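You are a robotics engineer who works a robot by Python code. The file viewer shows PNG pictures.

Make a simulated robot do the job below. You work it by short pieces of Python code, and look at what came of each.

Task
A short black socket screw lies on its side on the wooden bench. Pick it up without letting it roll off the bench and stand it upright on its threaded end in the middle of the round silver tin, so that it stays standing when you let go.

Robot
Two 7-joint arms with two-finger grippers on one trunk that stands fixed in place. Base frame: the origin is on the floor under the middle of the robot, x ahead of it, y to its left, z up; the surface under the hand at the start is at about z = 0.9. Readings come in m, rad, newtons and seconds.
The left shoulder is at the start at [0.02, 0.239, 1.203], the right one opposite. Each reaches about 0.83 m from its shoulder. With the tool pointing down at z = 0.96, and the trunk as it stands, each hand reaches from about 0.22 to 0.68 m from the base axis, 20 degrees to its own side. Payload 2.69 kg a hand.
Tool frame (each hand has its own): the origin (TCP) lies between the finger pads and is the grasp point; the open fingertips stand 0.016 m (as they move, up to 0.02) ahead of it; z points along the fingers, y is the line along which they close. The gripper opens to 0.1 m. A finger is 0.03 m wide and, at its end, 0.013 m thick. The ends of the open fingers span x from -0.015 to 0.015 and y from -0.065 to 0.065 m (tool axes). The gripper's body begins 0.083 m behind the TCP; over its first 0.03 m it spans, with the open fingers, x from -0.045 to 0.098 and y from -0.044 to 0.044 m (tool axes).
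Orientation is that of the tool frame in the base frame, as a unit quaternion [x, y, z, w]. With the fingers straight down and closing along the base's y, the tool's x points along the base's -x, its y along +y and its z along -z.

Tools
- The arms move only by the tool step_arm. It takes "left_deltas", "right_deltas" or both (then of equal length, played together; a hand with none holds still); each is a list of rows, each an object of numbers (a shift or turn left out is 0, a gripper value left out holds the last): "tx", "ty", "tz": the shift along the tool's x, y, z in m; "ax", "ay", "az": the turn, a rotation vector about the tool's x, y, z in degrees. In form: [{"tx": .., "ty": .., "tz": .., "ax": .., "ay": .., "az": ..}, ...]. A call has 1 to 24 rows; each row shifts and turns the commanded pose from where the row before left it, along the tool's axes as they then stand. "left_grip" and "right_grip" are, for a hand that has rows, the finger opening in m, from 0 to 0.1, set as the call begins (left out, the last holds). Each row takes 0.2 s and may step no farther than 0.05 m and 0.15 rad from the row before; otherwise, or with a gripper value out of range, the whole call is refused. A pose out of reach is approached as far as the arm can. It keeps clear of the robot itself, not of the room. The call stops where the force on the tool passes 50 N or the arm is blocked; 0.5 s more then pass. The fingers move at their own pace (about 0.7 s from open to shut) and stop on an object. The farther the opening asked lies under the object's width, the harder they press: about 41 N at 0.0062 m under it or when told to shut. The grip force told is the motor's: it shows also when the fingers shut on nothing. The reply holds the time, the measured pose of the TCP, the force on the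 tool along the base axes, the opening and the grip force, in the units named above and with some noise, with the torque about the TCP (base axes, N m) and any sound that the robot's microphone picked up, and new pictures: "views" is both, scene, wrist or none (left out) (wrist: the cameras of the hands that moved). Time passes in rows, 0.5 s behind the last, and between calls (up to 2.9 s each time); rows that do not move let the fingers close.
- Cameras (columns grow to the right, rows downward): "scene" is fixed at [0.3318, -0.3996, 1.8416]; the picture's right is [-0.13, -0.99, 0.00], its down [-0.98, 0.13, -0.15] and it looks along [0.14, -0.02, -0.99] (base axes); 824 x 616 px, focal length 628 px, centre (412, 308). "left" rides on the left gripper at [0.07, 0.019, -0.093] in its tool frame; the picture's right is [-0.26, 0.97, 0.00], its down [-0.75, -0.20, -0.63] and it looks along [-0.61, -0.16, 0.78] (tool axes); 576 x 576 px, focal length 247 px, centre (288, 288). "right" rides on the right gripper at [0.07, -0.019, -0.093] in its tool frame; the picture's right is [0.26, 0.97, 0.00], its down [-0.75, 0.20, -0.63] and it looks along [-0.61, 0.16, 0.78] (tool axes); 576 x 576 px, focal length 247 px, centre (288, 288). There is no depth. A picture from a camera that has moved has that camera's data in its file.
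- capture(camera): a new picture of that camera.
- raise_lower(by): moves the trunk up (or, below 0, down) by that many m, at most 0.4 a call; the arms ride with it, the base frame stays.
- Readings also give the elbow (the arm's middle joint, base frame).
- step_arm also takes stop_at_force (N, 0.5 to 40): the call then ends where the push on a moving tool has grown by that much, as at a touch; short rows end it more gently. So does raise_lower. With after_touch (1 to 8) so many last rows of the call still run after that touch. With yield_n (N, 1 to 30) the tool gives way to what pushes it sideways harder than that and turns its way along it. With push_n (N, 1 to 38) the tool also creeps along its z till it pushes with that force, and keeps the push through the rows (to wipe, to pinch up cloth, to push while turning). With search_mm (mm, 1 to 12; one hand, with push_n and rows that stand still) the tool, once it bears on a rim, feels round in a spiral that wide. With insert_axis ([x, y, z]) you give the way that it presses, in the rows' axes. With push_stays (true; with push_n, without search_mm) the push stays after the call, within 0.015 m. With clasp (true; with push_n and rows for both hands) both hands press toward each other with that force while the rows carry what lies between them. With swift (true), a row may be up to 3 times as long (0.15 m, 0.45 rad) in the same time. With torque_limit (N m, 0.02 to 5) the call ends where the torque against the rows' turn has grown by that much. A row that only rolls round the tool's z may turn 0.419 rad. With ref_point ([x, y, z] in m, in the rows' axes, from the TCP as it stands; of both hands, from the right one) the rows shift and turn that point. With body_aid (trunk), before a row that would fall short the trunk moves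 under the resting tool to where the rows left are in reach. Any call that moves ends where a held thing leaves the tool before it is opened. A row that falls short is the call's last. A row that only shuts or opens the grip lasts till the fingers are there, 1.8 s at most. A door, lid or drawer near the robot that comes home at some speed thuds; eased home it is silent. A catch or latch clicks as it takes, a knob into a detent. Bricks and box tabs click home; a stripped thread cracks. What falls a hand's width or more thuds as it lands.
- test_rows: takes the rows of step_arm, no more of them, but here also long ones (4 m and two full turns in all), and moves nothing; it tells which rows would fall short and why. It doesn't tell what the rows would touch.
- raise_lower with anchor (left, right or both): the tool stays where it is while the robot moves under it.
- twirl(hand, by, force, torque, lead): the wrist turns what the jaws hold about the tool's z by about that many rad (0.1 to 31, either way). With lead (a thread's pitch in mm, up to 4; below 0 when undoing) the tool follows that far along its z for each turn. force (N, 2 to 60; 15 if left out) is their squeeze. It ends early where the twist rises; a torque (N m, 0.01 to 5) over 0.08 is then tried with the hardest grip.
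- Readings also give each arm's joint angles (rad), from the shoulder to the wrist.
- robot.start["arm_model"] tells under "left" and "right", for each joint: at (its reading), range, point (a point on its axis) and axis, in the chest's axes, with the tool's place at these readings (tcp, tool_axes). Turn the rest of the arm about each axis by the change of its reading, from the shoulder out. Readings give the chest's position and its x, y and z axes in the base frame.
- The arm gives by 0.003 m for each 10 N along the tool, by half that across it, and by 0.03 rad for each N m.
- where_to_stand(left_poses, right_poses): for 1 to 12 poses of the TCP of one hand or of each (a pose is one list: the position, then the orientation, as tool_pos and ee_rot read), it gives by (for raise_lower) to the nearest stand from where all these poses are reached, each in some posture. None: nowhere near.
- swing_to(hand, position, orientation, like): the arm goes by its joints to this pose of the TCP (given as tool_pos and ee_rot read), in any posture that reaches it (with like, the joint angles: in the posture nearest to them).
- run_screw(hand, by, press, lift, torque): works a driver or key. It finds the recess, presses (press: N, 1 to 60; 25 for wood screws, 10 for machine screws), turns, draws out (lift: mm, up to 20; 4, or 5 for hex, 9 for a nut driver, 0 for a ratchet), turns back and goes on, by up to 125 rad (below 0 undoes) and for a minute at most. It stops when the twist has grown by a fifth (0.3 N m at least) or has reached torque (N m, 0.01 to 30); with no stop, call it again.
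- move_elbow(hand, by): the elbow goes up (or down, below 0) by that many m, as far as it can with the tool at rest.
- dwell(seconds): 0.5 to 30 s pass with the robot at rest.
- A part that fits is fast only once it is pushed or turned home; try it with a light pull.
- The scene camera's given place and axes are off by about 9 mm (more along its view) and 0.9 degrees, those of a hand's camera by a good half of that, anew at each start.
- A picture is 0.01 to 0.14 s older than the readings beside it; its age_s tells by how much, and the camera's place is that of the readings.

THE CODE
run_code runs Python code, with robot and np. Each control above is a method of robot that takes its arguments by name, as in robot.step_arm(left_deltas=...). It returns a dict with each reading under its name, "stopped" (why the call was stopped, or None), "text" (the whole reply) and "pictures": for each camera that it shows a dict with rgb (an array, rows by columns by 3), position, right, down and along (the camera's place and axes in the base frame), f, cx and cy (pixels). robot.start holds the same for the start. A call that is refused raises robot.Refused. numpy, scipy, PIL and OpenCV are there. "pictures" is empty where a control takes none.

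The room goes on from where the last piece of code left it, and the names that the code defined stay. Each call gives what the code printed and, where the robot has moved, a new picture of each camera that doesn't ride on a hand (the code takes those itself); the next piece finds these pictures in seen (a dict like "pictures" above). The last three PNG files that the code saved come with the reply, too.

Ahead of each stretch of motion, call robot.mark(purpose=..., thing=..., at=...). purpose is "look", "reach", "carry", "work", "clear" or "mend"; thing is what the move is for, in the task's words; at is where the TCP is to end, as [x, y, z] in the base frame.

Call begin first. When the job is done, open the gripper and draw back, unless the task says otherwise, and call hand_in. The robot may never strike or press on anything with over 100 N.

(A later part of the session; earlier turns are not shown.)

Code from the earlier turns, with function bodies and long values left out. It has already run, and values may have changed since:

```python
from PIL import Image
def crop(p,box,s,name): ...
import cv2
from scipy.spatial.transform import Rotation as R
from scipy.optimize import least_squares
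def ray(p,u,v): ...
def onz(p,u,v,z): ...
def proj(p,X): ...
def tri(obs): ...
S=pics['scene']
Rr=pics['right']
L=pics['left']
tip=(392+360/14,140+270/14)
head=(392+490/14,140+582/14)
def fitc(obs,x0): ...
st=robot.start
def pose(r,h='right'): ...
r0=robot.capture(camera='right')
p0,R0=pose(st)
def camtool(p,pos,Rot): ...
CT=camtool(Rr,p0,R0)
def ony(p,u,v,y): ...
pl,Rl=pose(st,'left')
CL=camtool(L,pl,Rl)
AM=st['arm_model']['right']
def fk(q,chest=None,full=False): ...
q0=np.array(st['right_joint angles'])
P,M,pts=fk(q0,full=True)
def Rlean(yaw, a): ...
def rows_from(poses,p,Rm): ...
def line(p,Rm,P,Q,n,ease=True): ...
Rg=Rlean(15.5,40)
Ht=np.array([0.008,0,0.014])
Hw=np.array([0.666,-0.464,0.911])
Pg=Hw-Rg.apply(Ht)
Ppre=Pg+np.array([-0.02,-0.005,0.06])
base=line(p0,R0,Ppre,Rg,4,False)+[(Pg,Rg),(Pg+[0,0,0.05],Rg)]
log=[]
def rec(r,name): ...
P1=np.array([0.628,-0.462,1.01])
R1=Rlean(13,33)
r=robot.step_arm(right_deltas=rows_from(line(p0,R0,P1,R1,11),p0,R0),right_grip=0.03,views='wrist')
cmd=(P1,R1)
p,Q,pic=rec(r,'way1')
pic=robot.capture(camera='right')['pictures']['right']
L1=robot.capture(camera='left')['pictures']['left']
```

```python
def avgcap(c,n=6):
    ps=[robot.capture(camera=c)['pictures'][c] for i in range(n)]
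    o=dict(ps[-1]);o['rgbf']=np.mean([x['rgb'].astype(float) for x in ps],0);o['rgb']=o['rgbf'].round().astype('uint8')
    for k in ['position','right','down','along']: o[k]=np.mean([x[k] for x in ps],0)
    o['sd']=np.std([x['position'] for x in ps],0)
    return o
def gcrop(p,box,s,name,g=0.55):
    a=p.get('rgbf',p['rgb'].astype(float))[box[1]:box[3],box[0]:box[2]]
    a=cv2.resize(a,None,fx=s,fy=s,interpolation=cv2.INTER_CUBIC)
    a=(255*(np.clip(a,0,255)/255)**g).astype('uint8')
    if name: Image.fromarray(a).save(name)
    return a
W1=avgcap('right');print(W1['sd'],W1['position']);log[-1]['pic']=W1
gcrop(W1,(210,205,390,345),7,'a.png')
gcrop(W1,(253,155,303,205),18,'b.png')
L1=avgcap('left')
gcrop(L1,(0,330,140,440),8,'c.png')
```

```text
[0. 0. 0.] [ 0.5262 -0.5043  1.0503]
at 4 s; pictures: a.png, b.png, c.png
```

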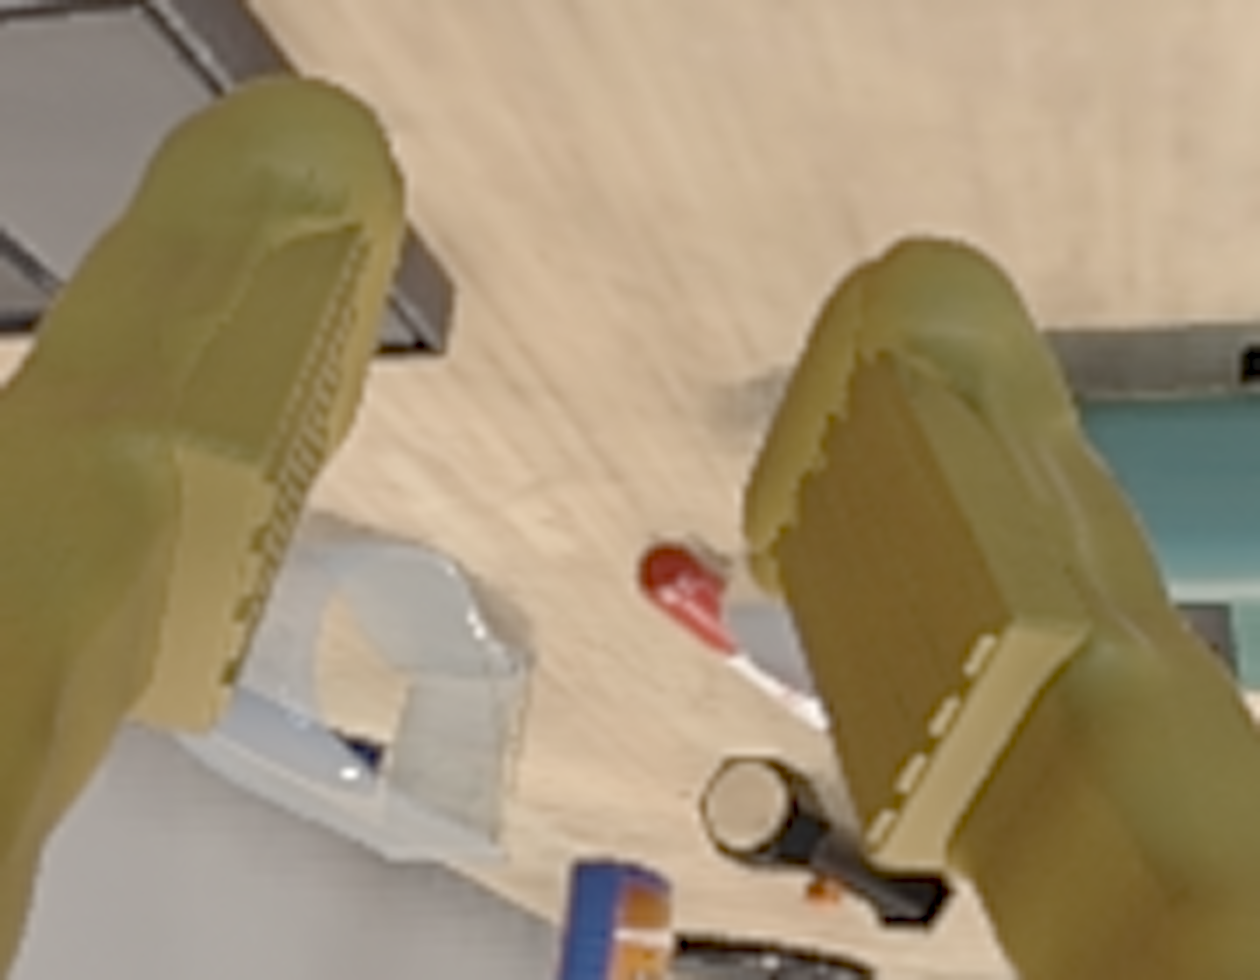

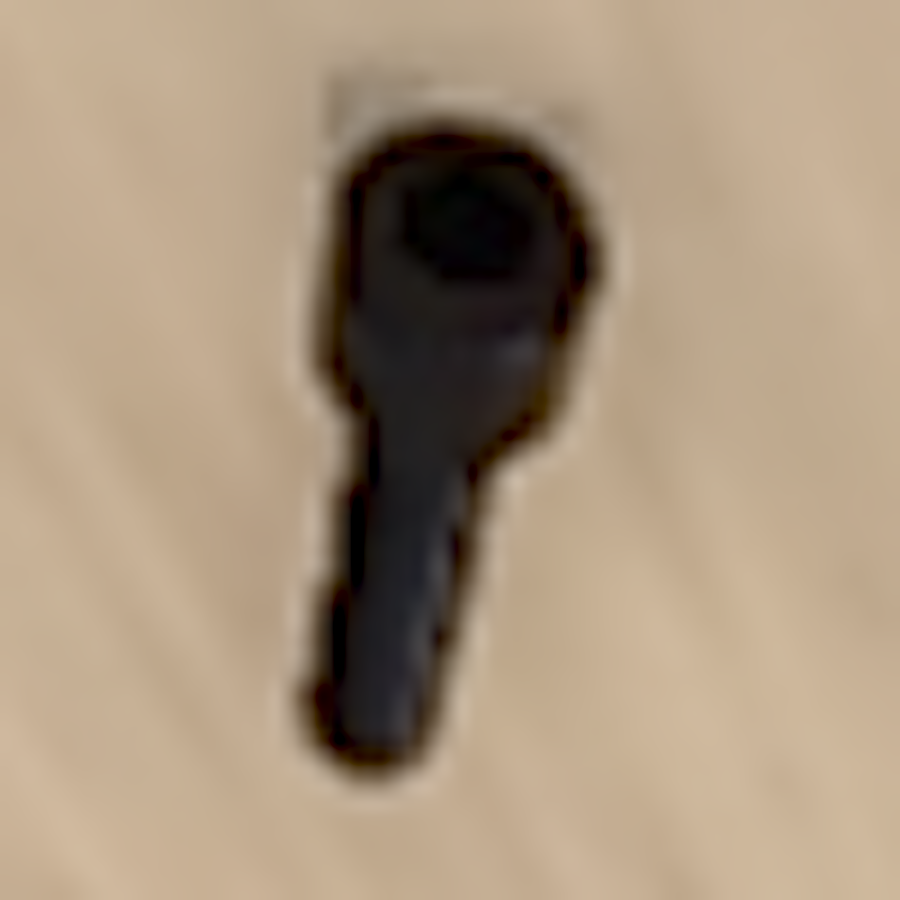

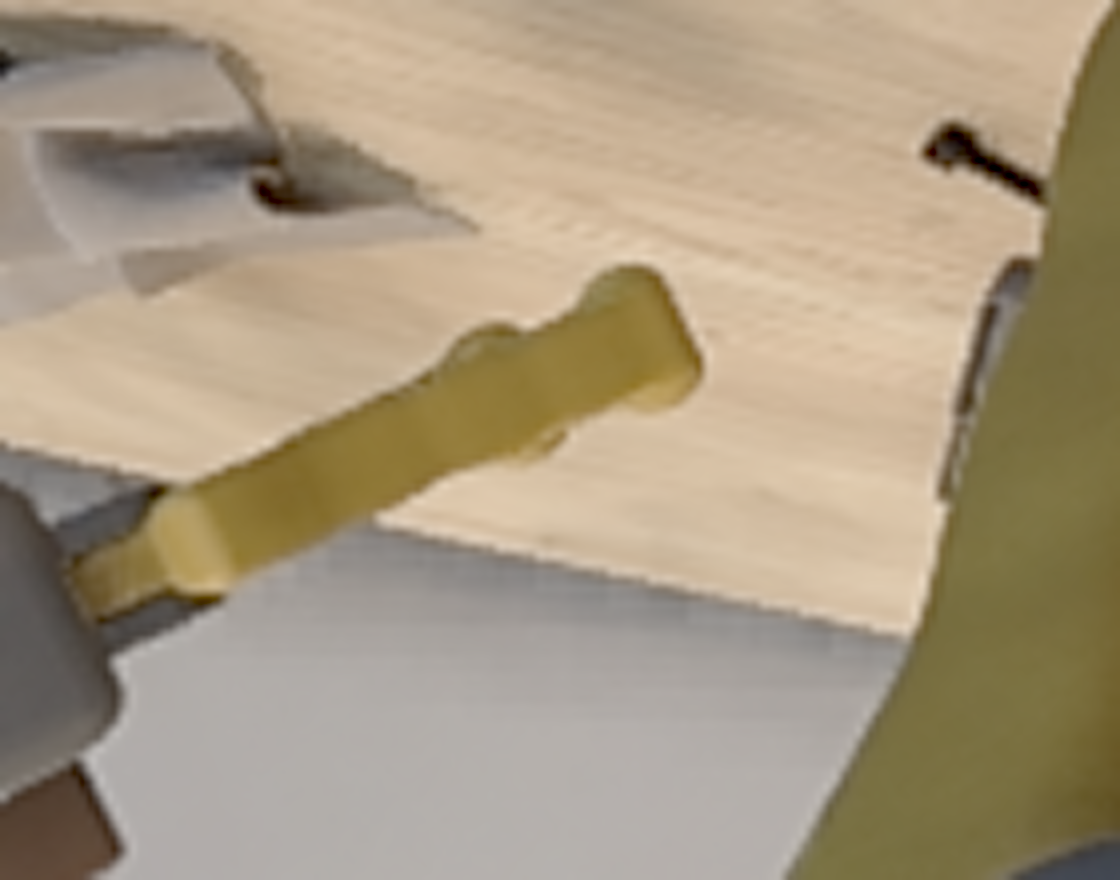

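```python
CT1=camtool(W1,p,Q);print(CT1)
C0=dict(position=np.array([0.07,-0.019,-0.093]),f=247.3,cx=288.,cy=288.)
M=np.array([(CT[k]+CT1[k])/2 for k in ['right','down','along']]).T
M0=R.from_matrix(M)
def mkcam(x):
    Mm=(R.from_rotvec(x[3:6])*M0).as_matrix()
    return dict(position=C0['position']+x[:3],right=Mm[:,0],down=Mm[:,1],along=Mm[:,2],f=247.3,cx=288.,cy=288.)
obs=[ # open idx, side, end(0 near,1 far), xsign, px
(0,1,0,1,(403.1,304.4)),(0,1,0,-1,(379.4,334.9)),(0,1,1,1,(398.1,270.6)),(0,1,1,-1,(376.9,295)),
(0,-1,1,1,(186.5,220)),(0,-1,0,1,(185.9,256.9)),(0,-1,0,-1,(185.9,300.3)),
(1,1,1,1,(337.1,255)),(1,1,0,1,(354.6,293.9)),(1,1,0,-1,(334.6,327.9)),(1,1,1,-1,(322.1,282.9)),
(1,-1,1,1,(261.1,237.3)),(1,-1,0,1,(247.4,271.9)),(1,-1,0,-1,(240.7,309))]
def fpt(g,ang,side,end,xs):
    py,pz,px,hw,y0,z0,y1,z1,da,hw1=g
    y,z=((y0,z0),(y1,z1))[end];dy,dz=y-py,z-pz
    return np.array([xs*(hw,hw1)[end],side*(py+dy*np.cos(ang)+dz*np.sin(ang)),pz-dy*np.sin(ang)+dz*np.cos(ang)])
def fres(x):
    c=mkcam(x);g=x[6:];r=[]
    for o,s,e,xs,px in obs: r+=list((proj(c,fpt(g,g[8]*(1-o),s,e,xs))[0]-px)/0.6)
    r+=list((proj(c,[g[2],-g[0],g[1]])[0]-(157.2,416.5))/1.0)+list((proj(c,[g[2],g[0],g[1]])[0]-(450.5,447.5))/1.0)
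    r+=list(x[:3]/0.003)+list(x[3:6]/0.006)
    w0=fpt(g,g[8],1,0,1)[1]+fpt(g,g[8],1,1,1)[1];w1=g[4]+g[6]
    r+=[(w0-w1-0.07)/0.004]
    return np.array(r)
s=least_squares(fres,np.r_[np.zeros(6),0.02,-0.07,0.012,0.011,0.018,-0.015,0.015,0.012,0.45,0.011])
print(s.x,np.round(s.fun,1));xf=s.x.copy()
print(np.sqrt(np.diag(np.linalg.inv(s.jac.T@s.jac))))
g=s.x[6:]
for a in [g[8],0,-0.12,-0.18]:
    A,B=fpt(g,a,1,0,1),fpt(g,a,1,1,1);print(a,A,B,np.degrees(np.arctan2(B[1]-A[1],B[2]-A[2])))
```

```text
{'position': array([ 0.0714, -0.0184, -0.0928]), 'right': array([0.2581, 0.9661, 0.0028]), 'down': array([-0.7504,  0.2023, -0.6292]), 'along': array([-0.6084,  0.1605,  0.7771]), 'f': 247.3, 'cx': 288.0, 'cy': 288.0}
[ 0.0026 -0.0047  0.     -0.0068 -0.0066 -0.0035  0.036  -0.07    0.0136
  0.0114  0.0239 -0.0104  0.0205  0.0226  0.3986  0.0103] [-0.  -0.6 -0.9  0.6 -1.9 -0.5  3.8  2.7 -0.4  0.3  1.2  1.8  0.3 -1.2
 -2.7 -0.8  0.3 -0.1  1.1 -1.1  0.4  0.5  0.5 -0.8  0.2 -1.5 -1.8  0.9
 -0.4  0.1  0.1  0.1  0.9 -1.6  0.  -1.1 -1.1 -0.6 -2.2]
[0.0025 0.0009 0.003  0.0025 0.0054 0.0026 0.0013 0.0031 0.0008 0.0004
 0.0008 0.0042 0.0007 0.0051 0.0028 0.0004]
0.39859528054285664 [ 0.0114  0.048  -0.0103] [0.0103 0.0577 0.0214] 17.053741181018193
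0 [ 0.0114  0.0239 -0.0104] [0.0103 0.0205 0.0226] -5.784086127920497
-0.12 [ 0.0114  0.0168 -0.0122] [0.0103 0.0096 0.0201] -12.65957966949038
-0.18 [ 0.0114  0.0134 -0.0135] [0.0103 0.0042 0.0184] -16.097326440275307
at 4 s; pictures: none, as the robot has not moved
```

```python
cn=mkcam(np.zeros(6));cf=mkcam(xf)
for name,q in [('near',(403,195)),('near',(385,310)),('near',(355,420)),('far',(750,490)),('far',(785,385)),('far',(822,300))]:
    u,v=210+q[0]/7,205+q[1]/7
    print(name,onz(cn,u,v,0.013),onz(cf,u,v,0.013))
for name,(u,v) in [('near',(125+533/8,190+250/8)),('near',(125+525/8,190+480/8)),('far',(360+(770-640)/8,245+350/8)),('far',(360+(880-640)/8,245+185/8)),('near out',(125+190/8,190+210/8)),('far out',(360+(1150-640)/8,245+270/8))]:
    print(name,onz(cn,u,v,0.01),onz(cf,u,v,0.01))
tipW=(253+368/18,155+735/18);headW=(253+468/18,155+230/18)
print(tri([(W1,*tipW),(Rr,177+466/20,304+535/20)]),tri([(W1,*headW),(Rr,177+375/20,304+300/20)]))
print(tri([(W1,*tipW),(S,*tip)]),tri([(W1,*headW),(S,*head)]),tri([(W1,*headW),(L1,937/8,330+138/8)]))
```

```text
near [ 0.0166 -0.0147  0.013 ] [ 0.0183 -0.0184  0.013 ]
near [ 0.0077 -0.0141  0.013 ] [ 0.0093 -0.0178  0.013 ]
near [-0.002  -0.0143  0.013 ] [-0.0004 -0.018   0.013 ]
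far [-0.0004  0.0157  0.013 ] [0.0011 0.0123 0.013 ]
far [0.0091 0.0151 0.013 ] [0.0107 0.0115 0.013 ]
far [0.0163 0.0152 0.013 ] [0.018  0.0116 0.013 ]
near [ 0.0149 -0.0482  0.01  ] [ 0.0166 -0.0521  0.01  ]
near [-0.0002 -0.0484  0.01  ] [ 0.0015 -0.0522  0.01  ]
far [0.0011 0.0484 0.01  ] [0.0027 0.0453 0.01  ]
far [0.0151 0.0487 0.01  ] [0.0168 0.0455 0.01  ]
near out [ 0.0124 -0.0663  0.01  ] [ 0.0141 -0.0701  0.01  ]
far out [0.0136 0.0691 0.01  ] [0.0153 0.0661 0.01  ]
(array([ 0.7028, -0.4557,  0.9069]), [array([ 0., -0.]), array([-0.,  0.])]) (array([ 0.6663, -0.4656,  0.9106]), [array([ 0.3, -1. ]), array([-0.1,  0.4])])
(array([ 0.6991, -0.4561,  0.9096]), [array([ 0.8, -0.1]), array([ 0.3, -0.2])]) (array([ 0.6592, -0.466 ,  0.9174]), [array([ 2.3, -0.2]), array([ 0.8, -0.7])]) (array([ 0.6747, -0.4642,  0.9086]), [array([-2.,  5.]), array([-0.2, -1.8])])
at 4 s; pictures: none, as the robot has not moved
```

```python
def go(P,Qn,n,grip=None,ease=True,extra=0,views='wrist',**kw):
    global cmd
    rows=rows_from(line(cmd[0],cmd[1],P,Qn,n,ease),*cmd)+[{}]*extra
    a=dict(right_deltas=rows,views=views,**kw)
    if grip is not None:a['right_grip']=grip
    r=robot.step_arm(**a);cmd=(np.array(P),Qn);return r
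Rg=Rlean(15.2,40)
P2=np.array([0.663,-0.4665,0.948])
r=go(P2,Rg,4,grip=0.02)
p,Q,pic=rec(r,'pre')
print(p-P2,(Q*Rg.inv()).as_rotvec(degrees=True))
W2=avgcap('right');log[-1]['pic']=W2
print(camtool(W2,p,Q),camtool(W2,P2,Rg),pic['position'],W2['position'])
Image.fromarray(W2['rgb']).resize((1152,1152),Image.BICUBIC).save('R.png')
gcrop(W2,(220,185,380,345),6,'a.png')
L2=avgcap('left');S2=avgcap('scene')
gcrop(L2,(20,320,160,430),8,'c.png')
```

```text
pre stopped: None pos [ 0.6616 -0.4654  0.9481] quat [-0.125   0.9309  0.048   0.34  ] w 0.0201 ff 0.0 F [-1.0, 0.0, -0.6] T [-0.01, 0.0, 0.01] q [1.946, 0.686, 0.251, 1.044, 0.232, -0.401, -1.143] elbow [0.2668, -0.4378, 1.2714] chest [0.0223, -0.0002, 1.2029]
[-0.0014  0.0011  0.0001] [ 0.2835 -0.0864  0.1854]
{'position': array([ 0.0707, -0.0184, -0.0934]), 'right': array([0.2579, 0.9661, 0.0008]), 'down': array([-0.7497,  0.2007, -0.6305]), 'along': array([-0.6093,  0.162 ,  0.7762]), 'f': 247.3, 'cx': 288.0, 'cy': 288.0} {'position': array([ 0.0717, -0.0175, -0.0938]), 'right': array([ 0.2575,  0.9662, -0.0037]), 'down': array([-0.748 ,  0.197 , -0.6336]), 'along': array([-0.6115,  0.166 ,  0.7736]), 'f': 247.3, 'cx': 288.0, 'cy': 288.0} [ 0.5563 -0.5137  0.974 ] [ 0.5564 -0.5136  0.9738]
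at 5 s; pictures: scene, R.png, a.png, c.png
```

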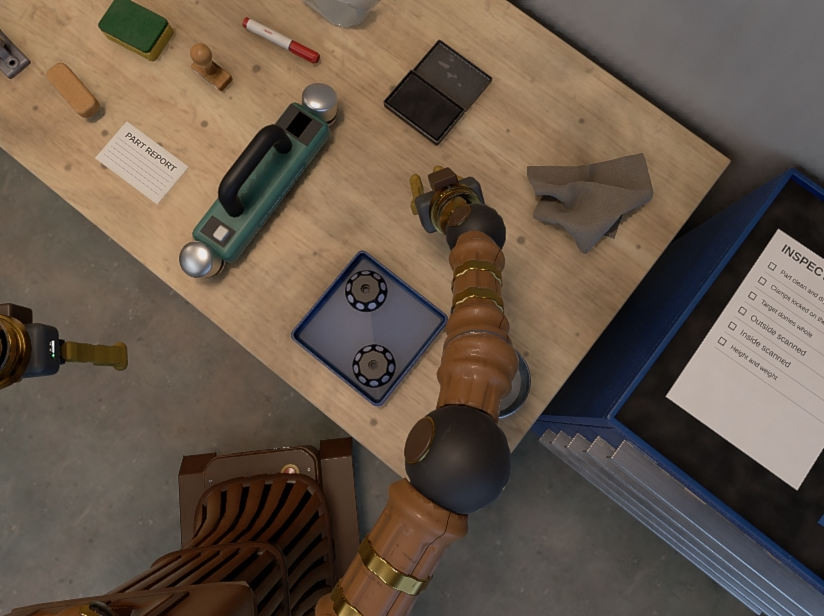

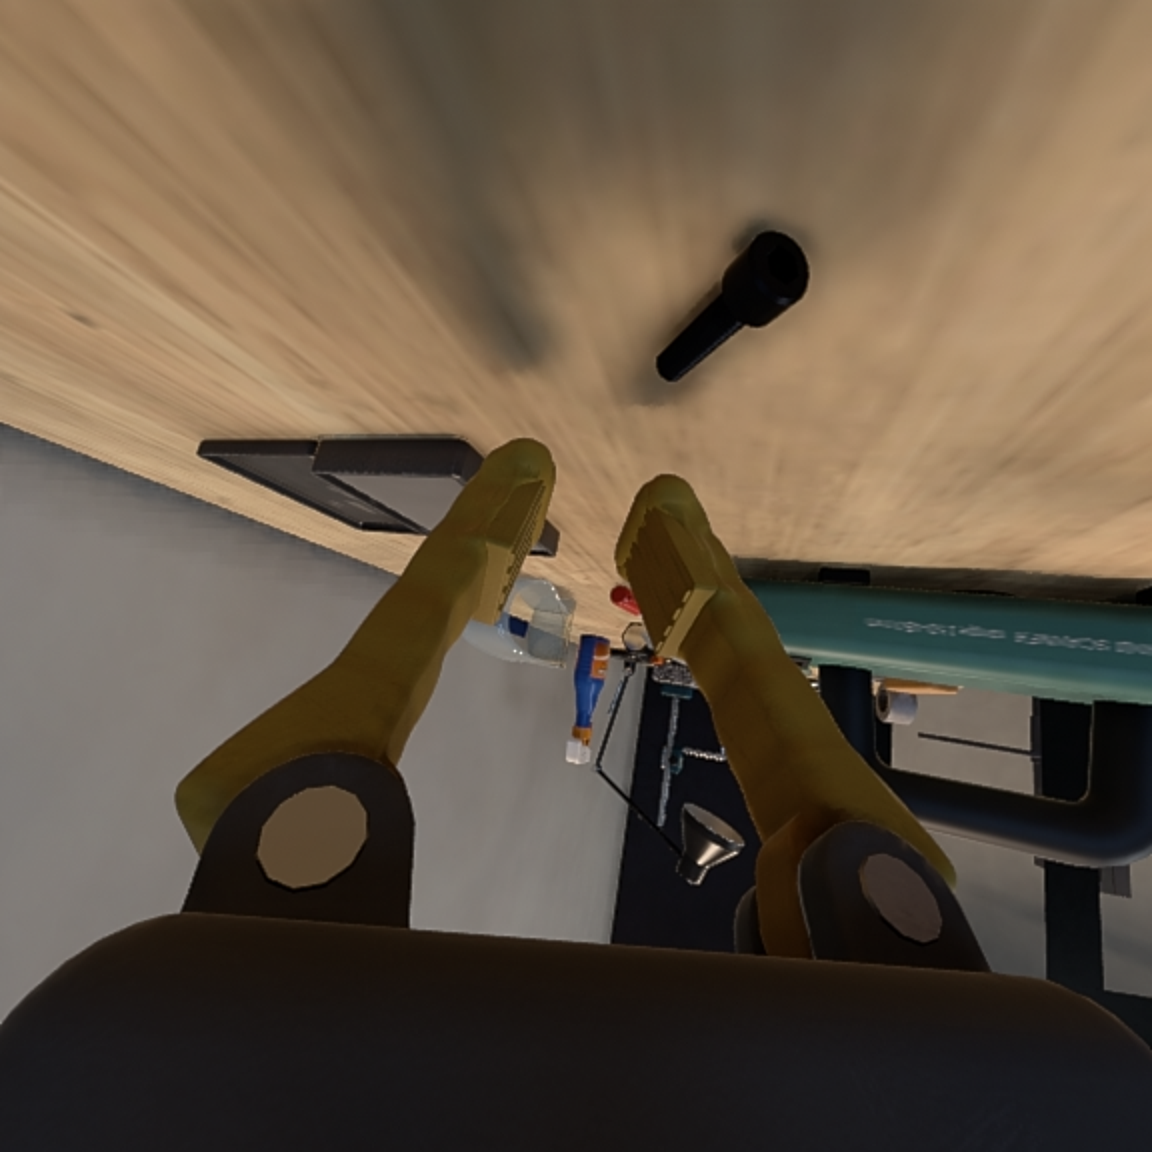

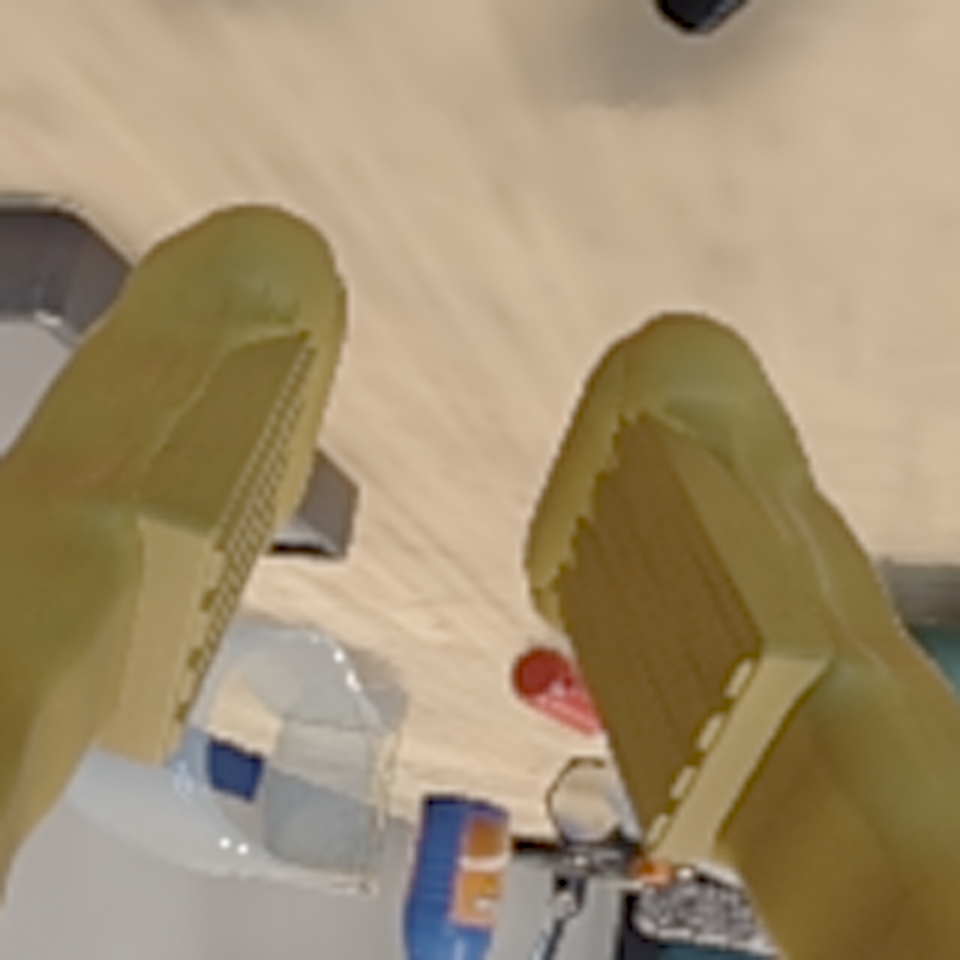

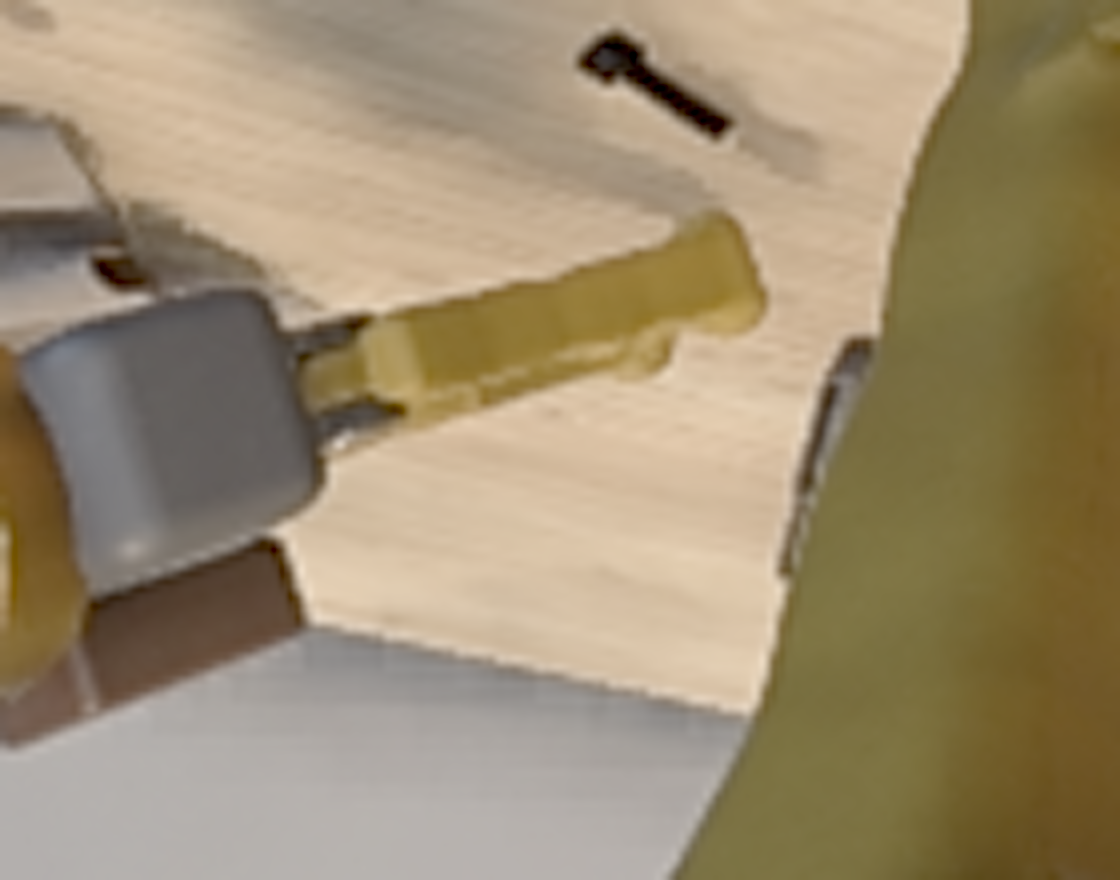

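```python
print(r['text'])
W3=avgcap('right');L3=avgcap('left')
print(W3['position'])
a=np.hstack([gcrop(x,(310,100,420,200),4,None) for x in (pic,W2,W3)]);Image.fromarray(a).save('a.png')
gcrop(W3,(315,105,415,200),10,'b.png')
Image.fromarray(L3['rgb']).resize((1152,1152),Image.BICUBIC).save('L.png')
print(onz(W3,391,133,0.910),onz(W3,334,183,0.907))
```

```text
clock: 5.1
left_tool_pos: [0.429, -0.0279, 1.1463]
left_ee_rot: [-0.001, 1.0, 0.001, -0.001]
left_force: [-0.6, -0.2, 0.2]
left_wrist_torque: [0.01, -0.02, -0.01]
left_width: 0.1
left_finger_force: 0.1
left_joint angles: [2.1, 0.129, 1.382, 1.496, 2.086, 1.508, -1.84]
left_elbow: [0.2986, 0.2546, 1.3623]
right_tool_pos: [0.6616, -0.4654, 0.9481]
right_ee_rot: [-0.125, 0.931, 0.048, 0.34]
right_force: [-1.0, 0.0, -0.6]
right_wrist_torque: [-0.01, 0.0, 0.01]
right_width: 0.0201
right_finger_force: 0.0
right_joint angles: [1.946, 0.686, 0.251, 1.044, 0.232, -0.401, -1.143]
right_elbow: [0.2668, -0.4378, 1.2714]
right joints allow a turn about the tool's z of: [4.538, -2.443]
trunk travel left (down, up): [-0.43, 0.26]
chest position: [0.0223, -0.0002, 1.2029]
chest axes: [[0.9999, 0.0001, -0.0172], [-0.0001, 1.0, 0.0002], [0.0172, -0.0002, 0.9999]]
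[ 0.5564 -0.5136  0.9738]
[ 0.6028 -0.4673  0.91  ] [ 0.6357 -0.4637  0.907 ]
at 5 s; pictures: a.png, b.png, L.png
```

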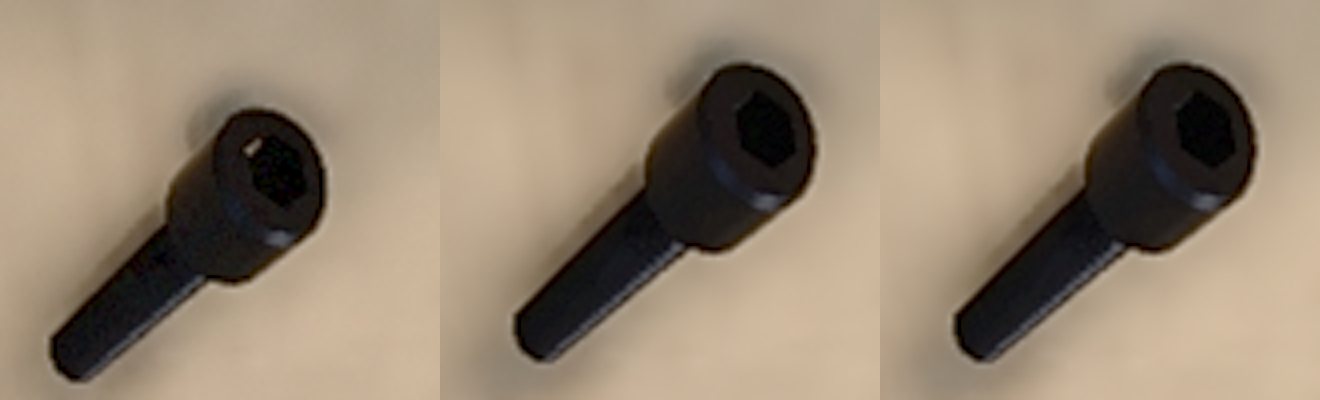

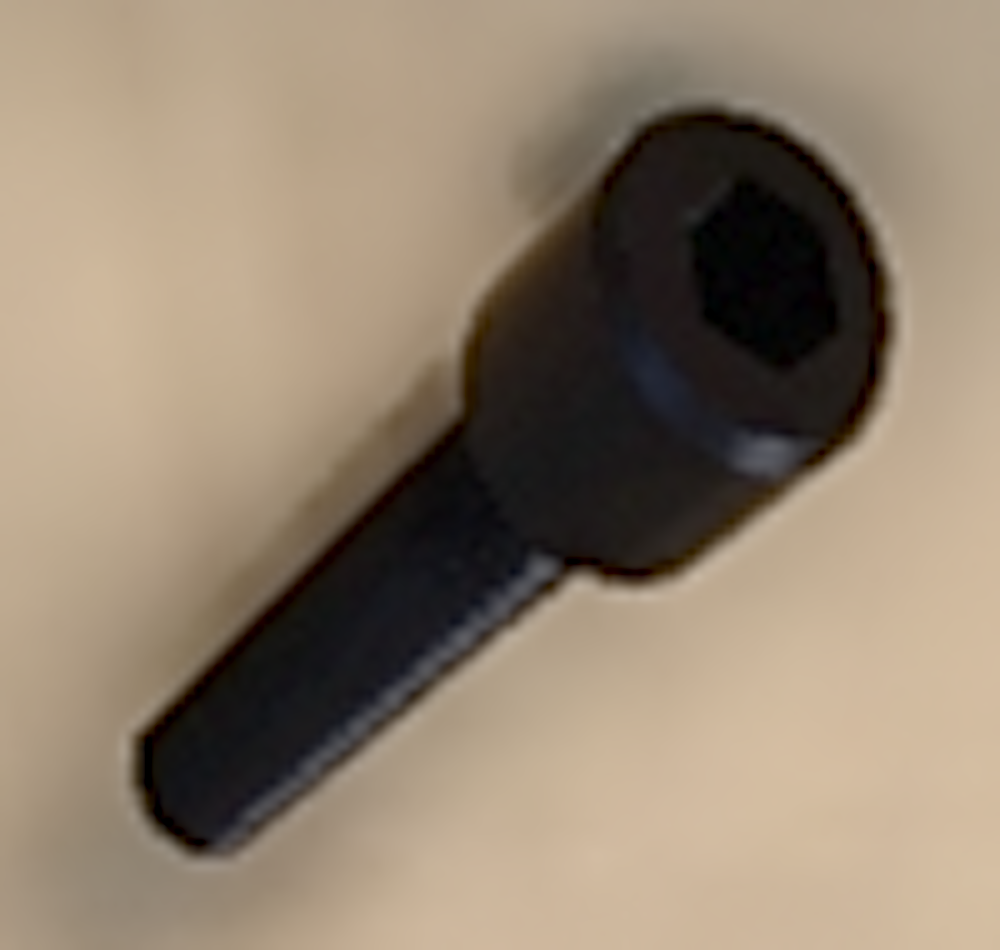

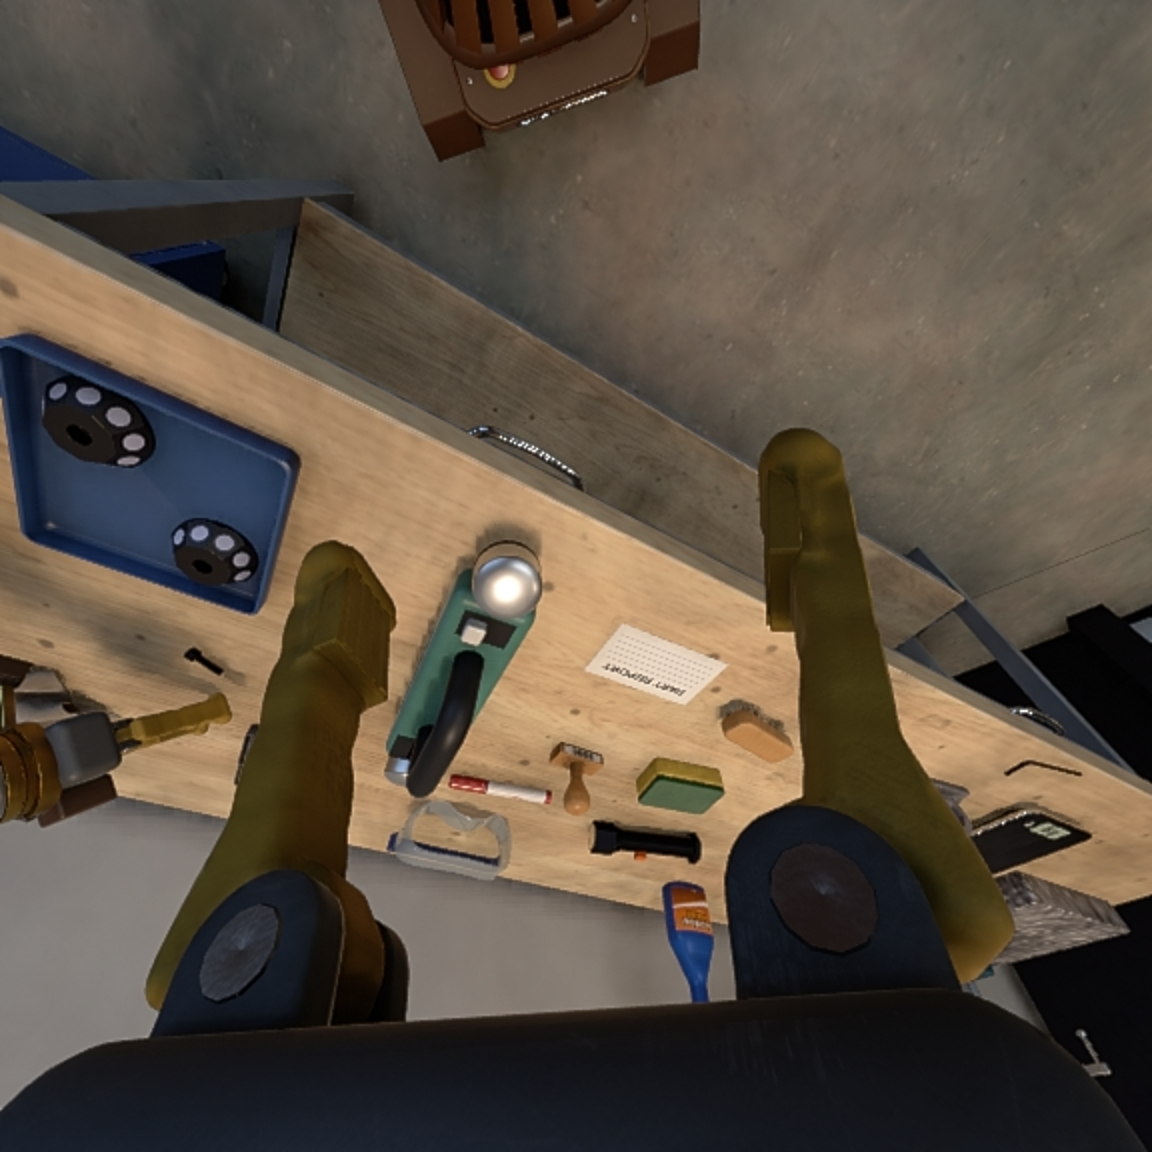

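```python
r=robot.dwell(seconds=1.0);p,Q,_=rec(r,'dwell')
W4=avgcap('right');L4=avgcap('left');log[-1]['pic']=W4
print(W4['position'],W4['along'],W3['along'],np.abs(W4['rgbf']-W3['rgbf'])[100:200,310:420].max())
from scipy import ndimage as ni
def outline(p,box,frac=0.5,up=4):
    g=p.get('rgbf',p['rgb'].astype(float))[box[1]:box[3],box[0]:box[2]].mean(2)
    g=cv2.resize(g,None,fx=up,fy=up,interpolation=cv2.INTER_LINEAR)
    m=g<45;lab,n=ni.label(m);m=ni.binary_fill_holes(lab==1+np.argmax(ni.sum(m,lab,range(1,n+1))))
    dist=ni.distance_transform_edt(~m);ring=((dist>2*up)&(dist<4*up)).astype(float)
    bg=ni.gaussian_filter(g*ring,2.5*up)/(ni.gaussian_filter(ring,2.5*up)+1e-9)
    m2=((g<10+(bg-10)*frac)&(dist<2*up))|m
    c=max(cv2.findContours(m2.astype('uint8'),cv2.RETR_EXTERNAL,cv2.CHAIN_APPROX_NONE)[0],key=len)[:,0].astype(float)
    return ((c+0.5)/up+box[:2])[::up]
def circ(c,d,rad,n=32):
    a=np.cross(d,[0.1,0.9,0.3]);a/=np.linalg.norm(a);b=np.cross(d,a);t=np.linspace(0,2*np.pi,n,endpoint=False)
    return c+rad*(np.outer(np.cos(t),a)+np.outer(np.sin(t),b))
from scipy.spatial import ConvexHull
def hulls(p,H,d,sh):
    rh,lh,rs,Lt=sh;ch=0.0006
    A=np.vstack([circ(H,d,rh-ch),circ(H+d*ch,d,rh),circ(H+d*lh,d,rh)]);B=np.vstack([circ(H+d*lh,d,rs),circ(H+d*Lt,d,rs)])
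    return [ConvexHull(proj(p,X)) for X in (A,B)]
def sdist(p,H,d,sh,pts):
    return np.min([(pts@h.equations[:,:2].T+h.equations[:,2]).max(1) for h in hulls(p,H,d,sh)],0)
oW4=outline(W4,(310,100,420,205));oW1=outline(W1,(258,150,300,208));oR=outline(Rr,(183,308,212,340));oS=outline(S,(405,150,440,192));oL4=outline(L4,(85,317,118,343))
def dirv(yaw,t): return np.array([np.cos(yaw)*np.cos(t),np.sin(yaw)*np.cos(t),-np.sin(t)])
def lying(x,y,yaw,zb,sh):
    rh,lh,rs,Lt=sh;t=np.arctan2(rh-rs,Lt-lh)
    return np.array([x,y,zb+rh*np.cos(t)+lh*np.sin(t)]),dirv(yaw,t)
def res(x):
    sh=x[:4];zb=x[4]
    H0,d0=lying(*x[5:8],zb,sh);H1,d1=lying(*x[8:11],zb,sh)
    return np.r_[sdist(W1,H0,d0,sh,oW1)-x[15],sdist(Rr,H0,d0,sh,oR)-x[15],sdist(S,H0,d0,sh,oS+x[11:13])-x[16],sdist(W4,H1,d1,sh,oW4)-x[15],sdist(L4,H1,d1,sh,oL4+x[13:15])-x[17],x[15:18]]
s=least_squares(res,[0.0055,0.008,0.003,0.038,0.904,0.666,-0.4656,0.26,0.603,-0.467,0.1,0,0,0,0,0,0,0],x_scale=[1e-3]*7+[.02,1e-3,1e-3,.02]+[1]*7)
print(s.x,np.sqrt(np.mean(s.fun**2)),np.degrees(s.x[[7,10]]));xs=s.x.copy()
def overlay(p,box,sc,H,d,sh,pts=None):
    a=gcrop(p,box,sc,None).copy()
    for h in hulls(p,H,d,sh):
        cv2.polylines(a,[((h.points[h.vertices]-box[:2])*sc).round().astype(np.int32)],True,(0,255,0),1)
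    if pts is not None:
        for q in pts: cv2.circle(a,tuple(((q-box[:2])*sc).round().astype(int)),1,(255,0,0),-1)
    return a
Image.fromarray(overlay(W4,(315,105,415,200),9,*lying(*xs[8:11],xs[4],xs[:4]),xs[:4],oW4)).save('a.png')
```

```text
dwell stopped: None pos [ 0.6617 -0.465   0.948 ] quat [-0.126   0.9307  0.049   0.3399] w 0.0201 ff 0.0 F [0.8, 0.2, 0.4] T [-0.02, 0.0, -0.04] q [1.946, 0.686, 0.253, 1.045, 0.232, -0.4, -1.145] elbow [0.2668, -0.4378, 1.2714] chest [0.0225, 0.0, 1.2029]
[ 0.5565 -0.5133  0.9738] [ 0.8883  0.4138 -0.1996] [ 0.8884  0.4134 -0.1996] 55.333333333333336
[ 0.006   0.0074  0.004   0.0337  0.8998  0.6715 -0.4643  0.2615  0.6053
 -0.4649  0.1059 -0.969  -3.9047 -2.034  -3.5591 -0.2597 -0.2179 -0.269 ] 0.7037584547446717 [14.9848  6.0669]
at 6 s; pictures: scene, a.png
```

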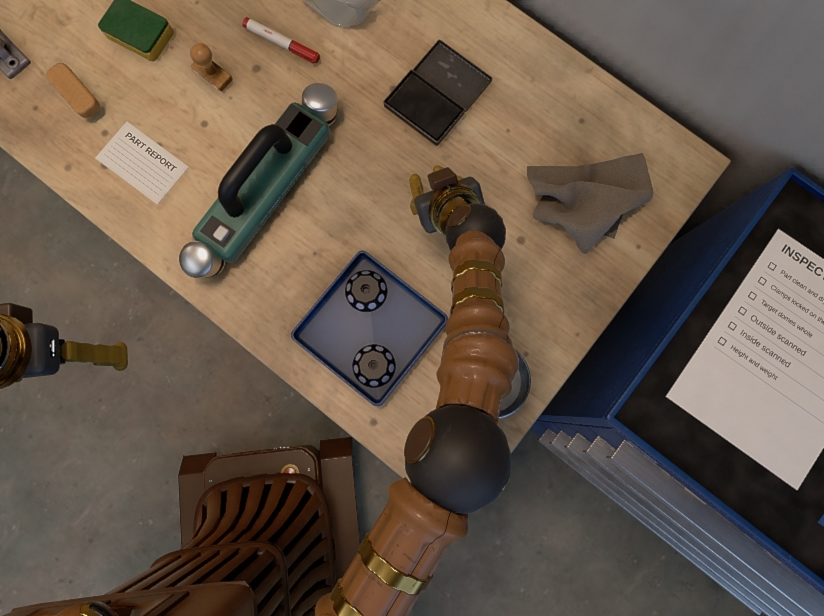

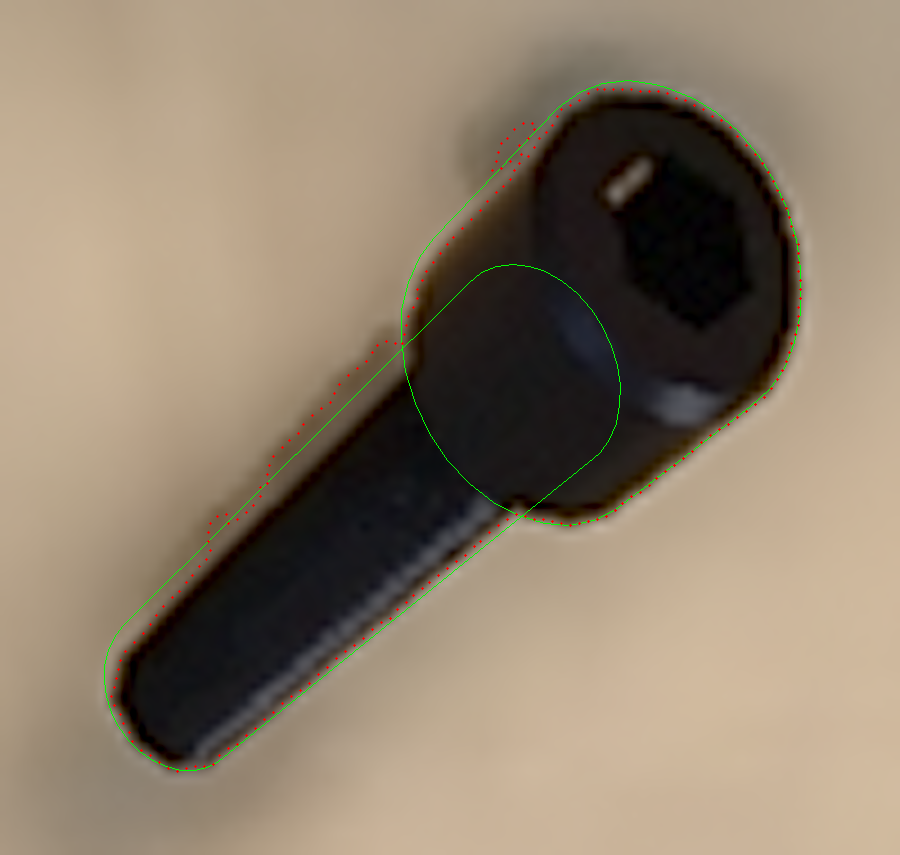

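```python
def outline(p,box,frac=0.5,up=4,core=24):
    g=p.get('rgbf',p['rgb'].astype(float))[box[1]:box[3],box[0]:box[2],0]
    g=cv2.resize(g,None,fx=up,fy=up,interpolation=cv2.INTER_LINEAR)
    m=g<core;lab,n=ni.label(m);m=ni.binary_fill_holes(ni.binary_closing(lab==1+np.argmax(ni.sum(m,lab,range(1,n+1))),iterations=3))
    dist=ni.distance_transform_edt(~m);ring=((dist>1.5*up)&(dist<3*up)).astype(float)
    bg=ni.gaussian_filter(g*ring,1.5*up)/(ni.gaussian_filter(ring,1.5*up)+1e-9)
    m2=((g<8+(bg-8)*frac)&(dist<1.5*up))|m
    c=max(cv2.findContours(m2.astype('uint8'),cv2.RETR_EXTERNAL,cv2.CHAIN_APPROX_NONE)[0],key=len)[:,0].astype(float)
    return ((c+0.5)/up+box[:2])[::up]
oW4=outline(W4,(310,100,420,205));oW1=outline(W1,(258,150,300,208),core=40);oR=outline(Rr,(183,308,212,340),core=40);oS=outline(S,(405,150,440,192),core=40);oL4=outline(L4,(85,317,118,343),core=50)
s=least_squares(res,xs,x_scale=[1e-3]*7+[.02,1e-3,1e-3,.02]+[1]*7)
print(s.x,np.sqrt(np.mean(s.fun**2)),np.degrees(s.x[[7,10]]));xs=s.x.copy()
Image.fromarray(overlay(W4,(315,105,415,200),9,*lying(*xs[8:11],xs[4],xs[:4]),xs[:4],oW4)).save('a.png')
# orthographic bench views
def ortho(p,z,x0=0.25,x1=0.85,y0=-0.75,y1=-0.25,rs=0.001):
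    X,Y=np.meshgrid(np.arange(x1,x0,-rs),np.arange(y1,y0,-rs),indexing='ij')
    P=np.stack([X.ravel(),Y.ravel(),np.full(X.size,z)],1);uv=proj(p,P)-0.5;uv[(P-p['position'])@p['along']<0.01]=-10
    return cv2.remap(p['rgb'],uv[:,0].reshape(X.shape).astype('f4'),uv[:,1].reshape(X.shape).astype('f4'),cv2.INTER_LINEAR)
Image.fromarray(np.vstack([np.hstack([ortho(x,0.9) for x in (S,Rr)]),np.hstack([ortho(x,0.9) for x in (W1,W4)])])).save('b.png')
```

```text
[ 0.0056  0.0076  0.0033  0.0347  0.9007  0.6709 -0.4644  0.2608  0.6048
 -0.4651  0.1099 -0.8894 -3.8344 -2.2395 -3.5033  0.0998 -0.0306 -0.1023] 0.31160055945484333 [14.9401  6.2982]
at 6 s; pictures: a.png, b.png
```

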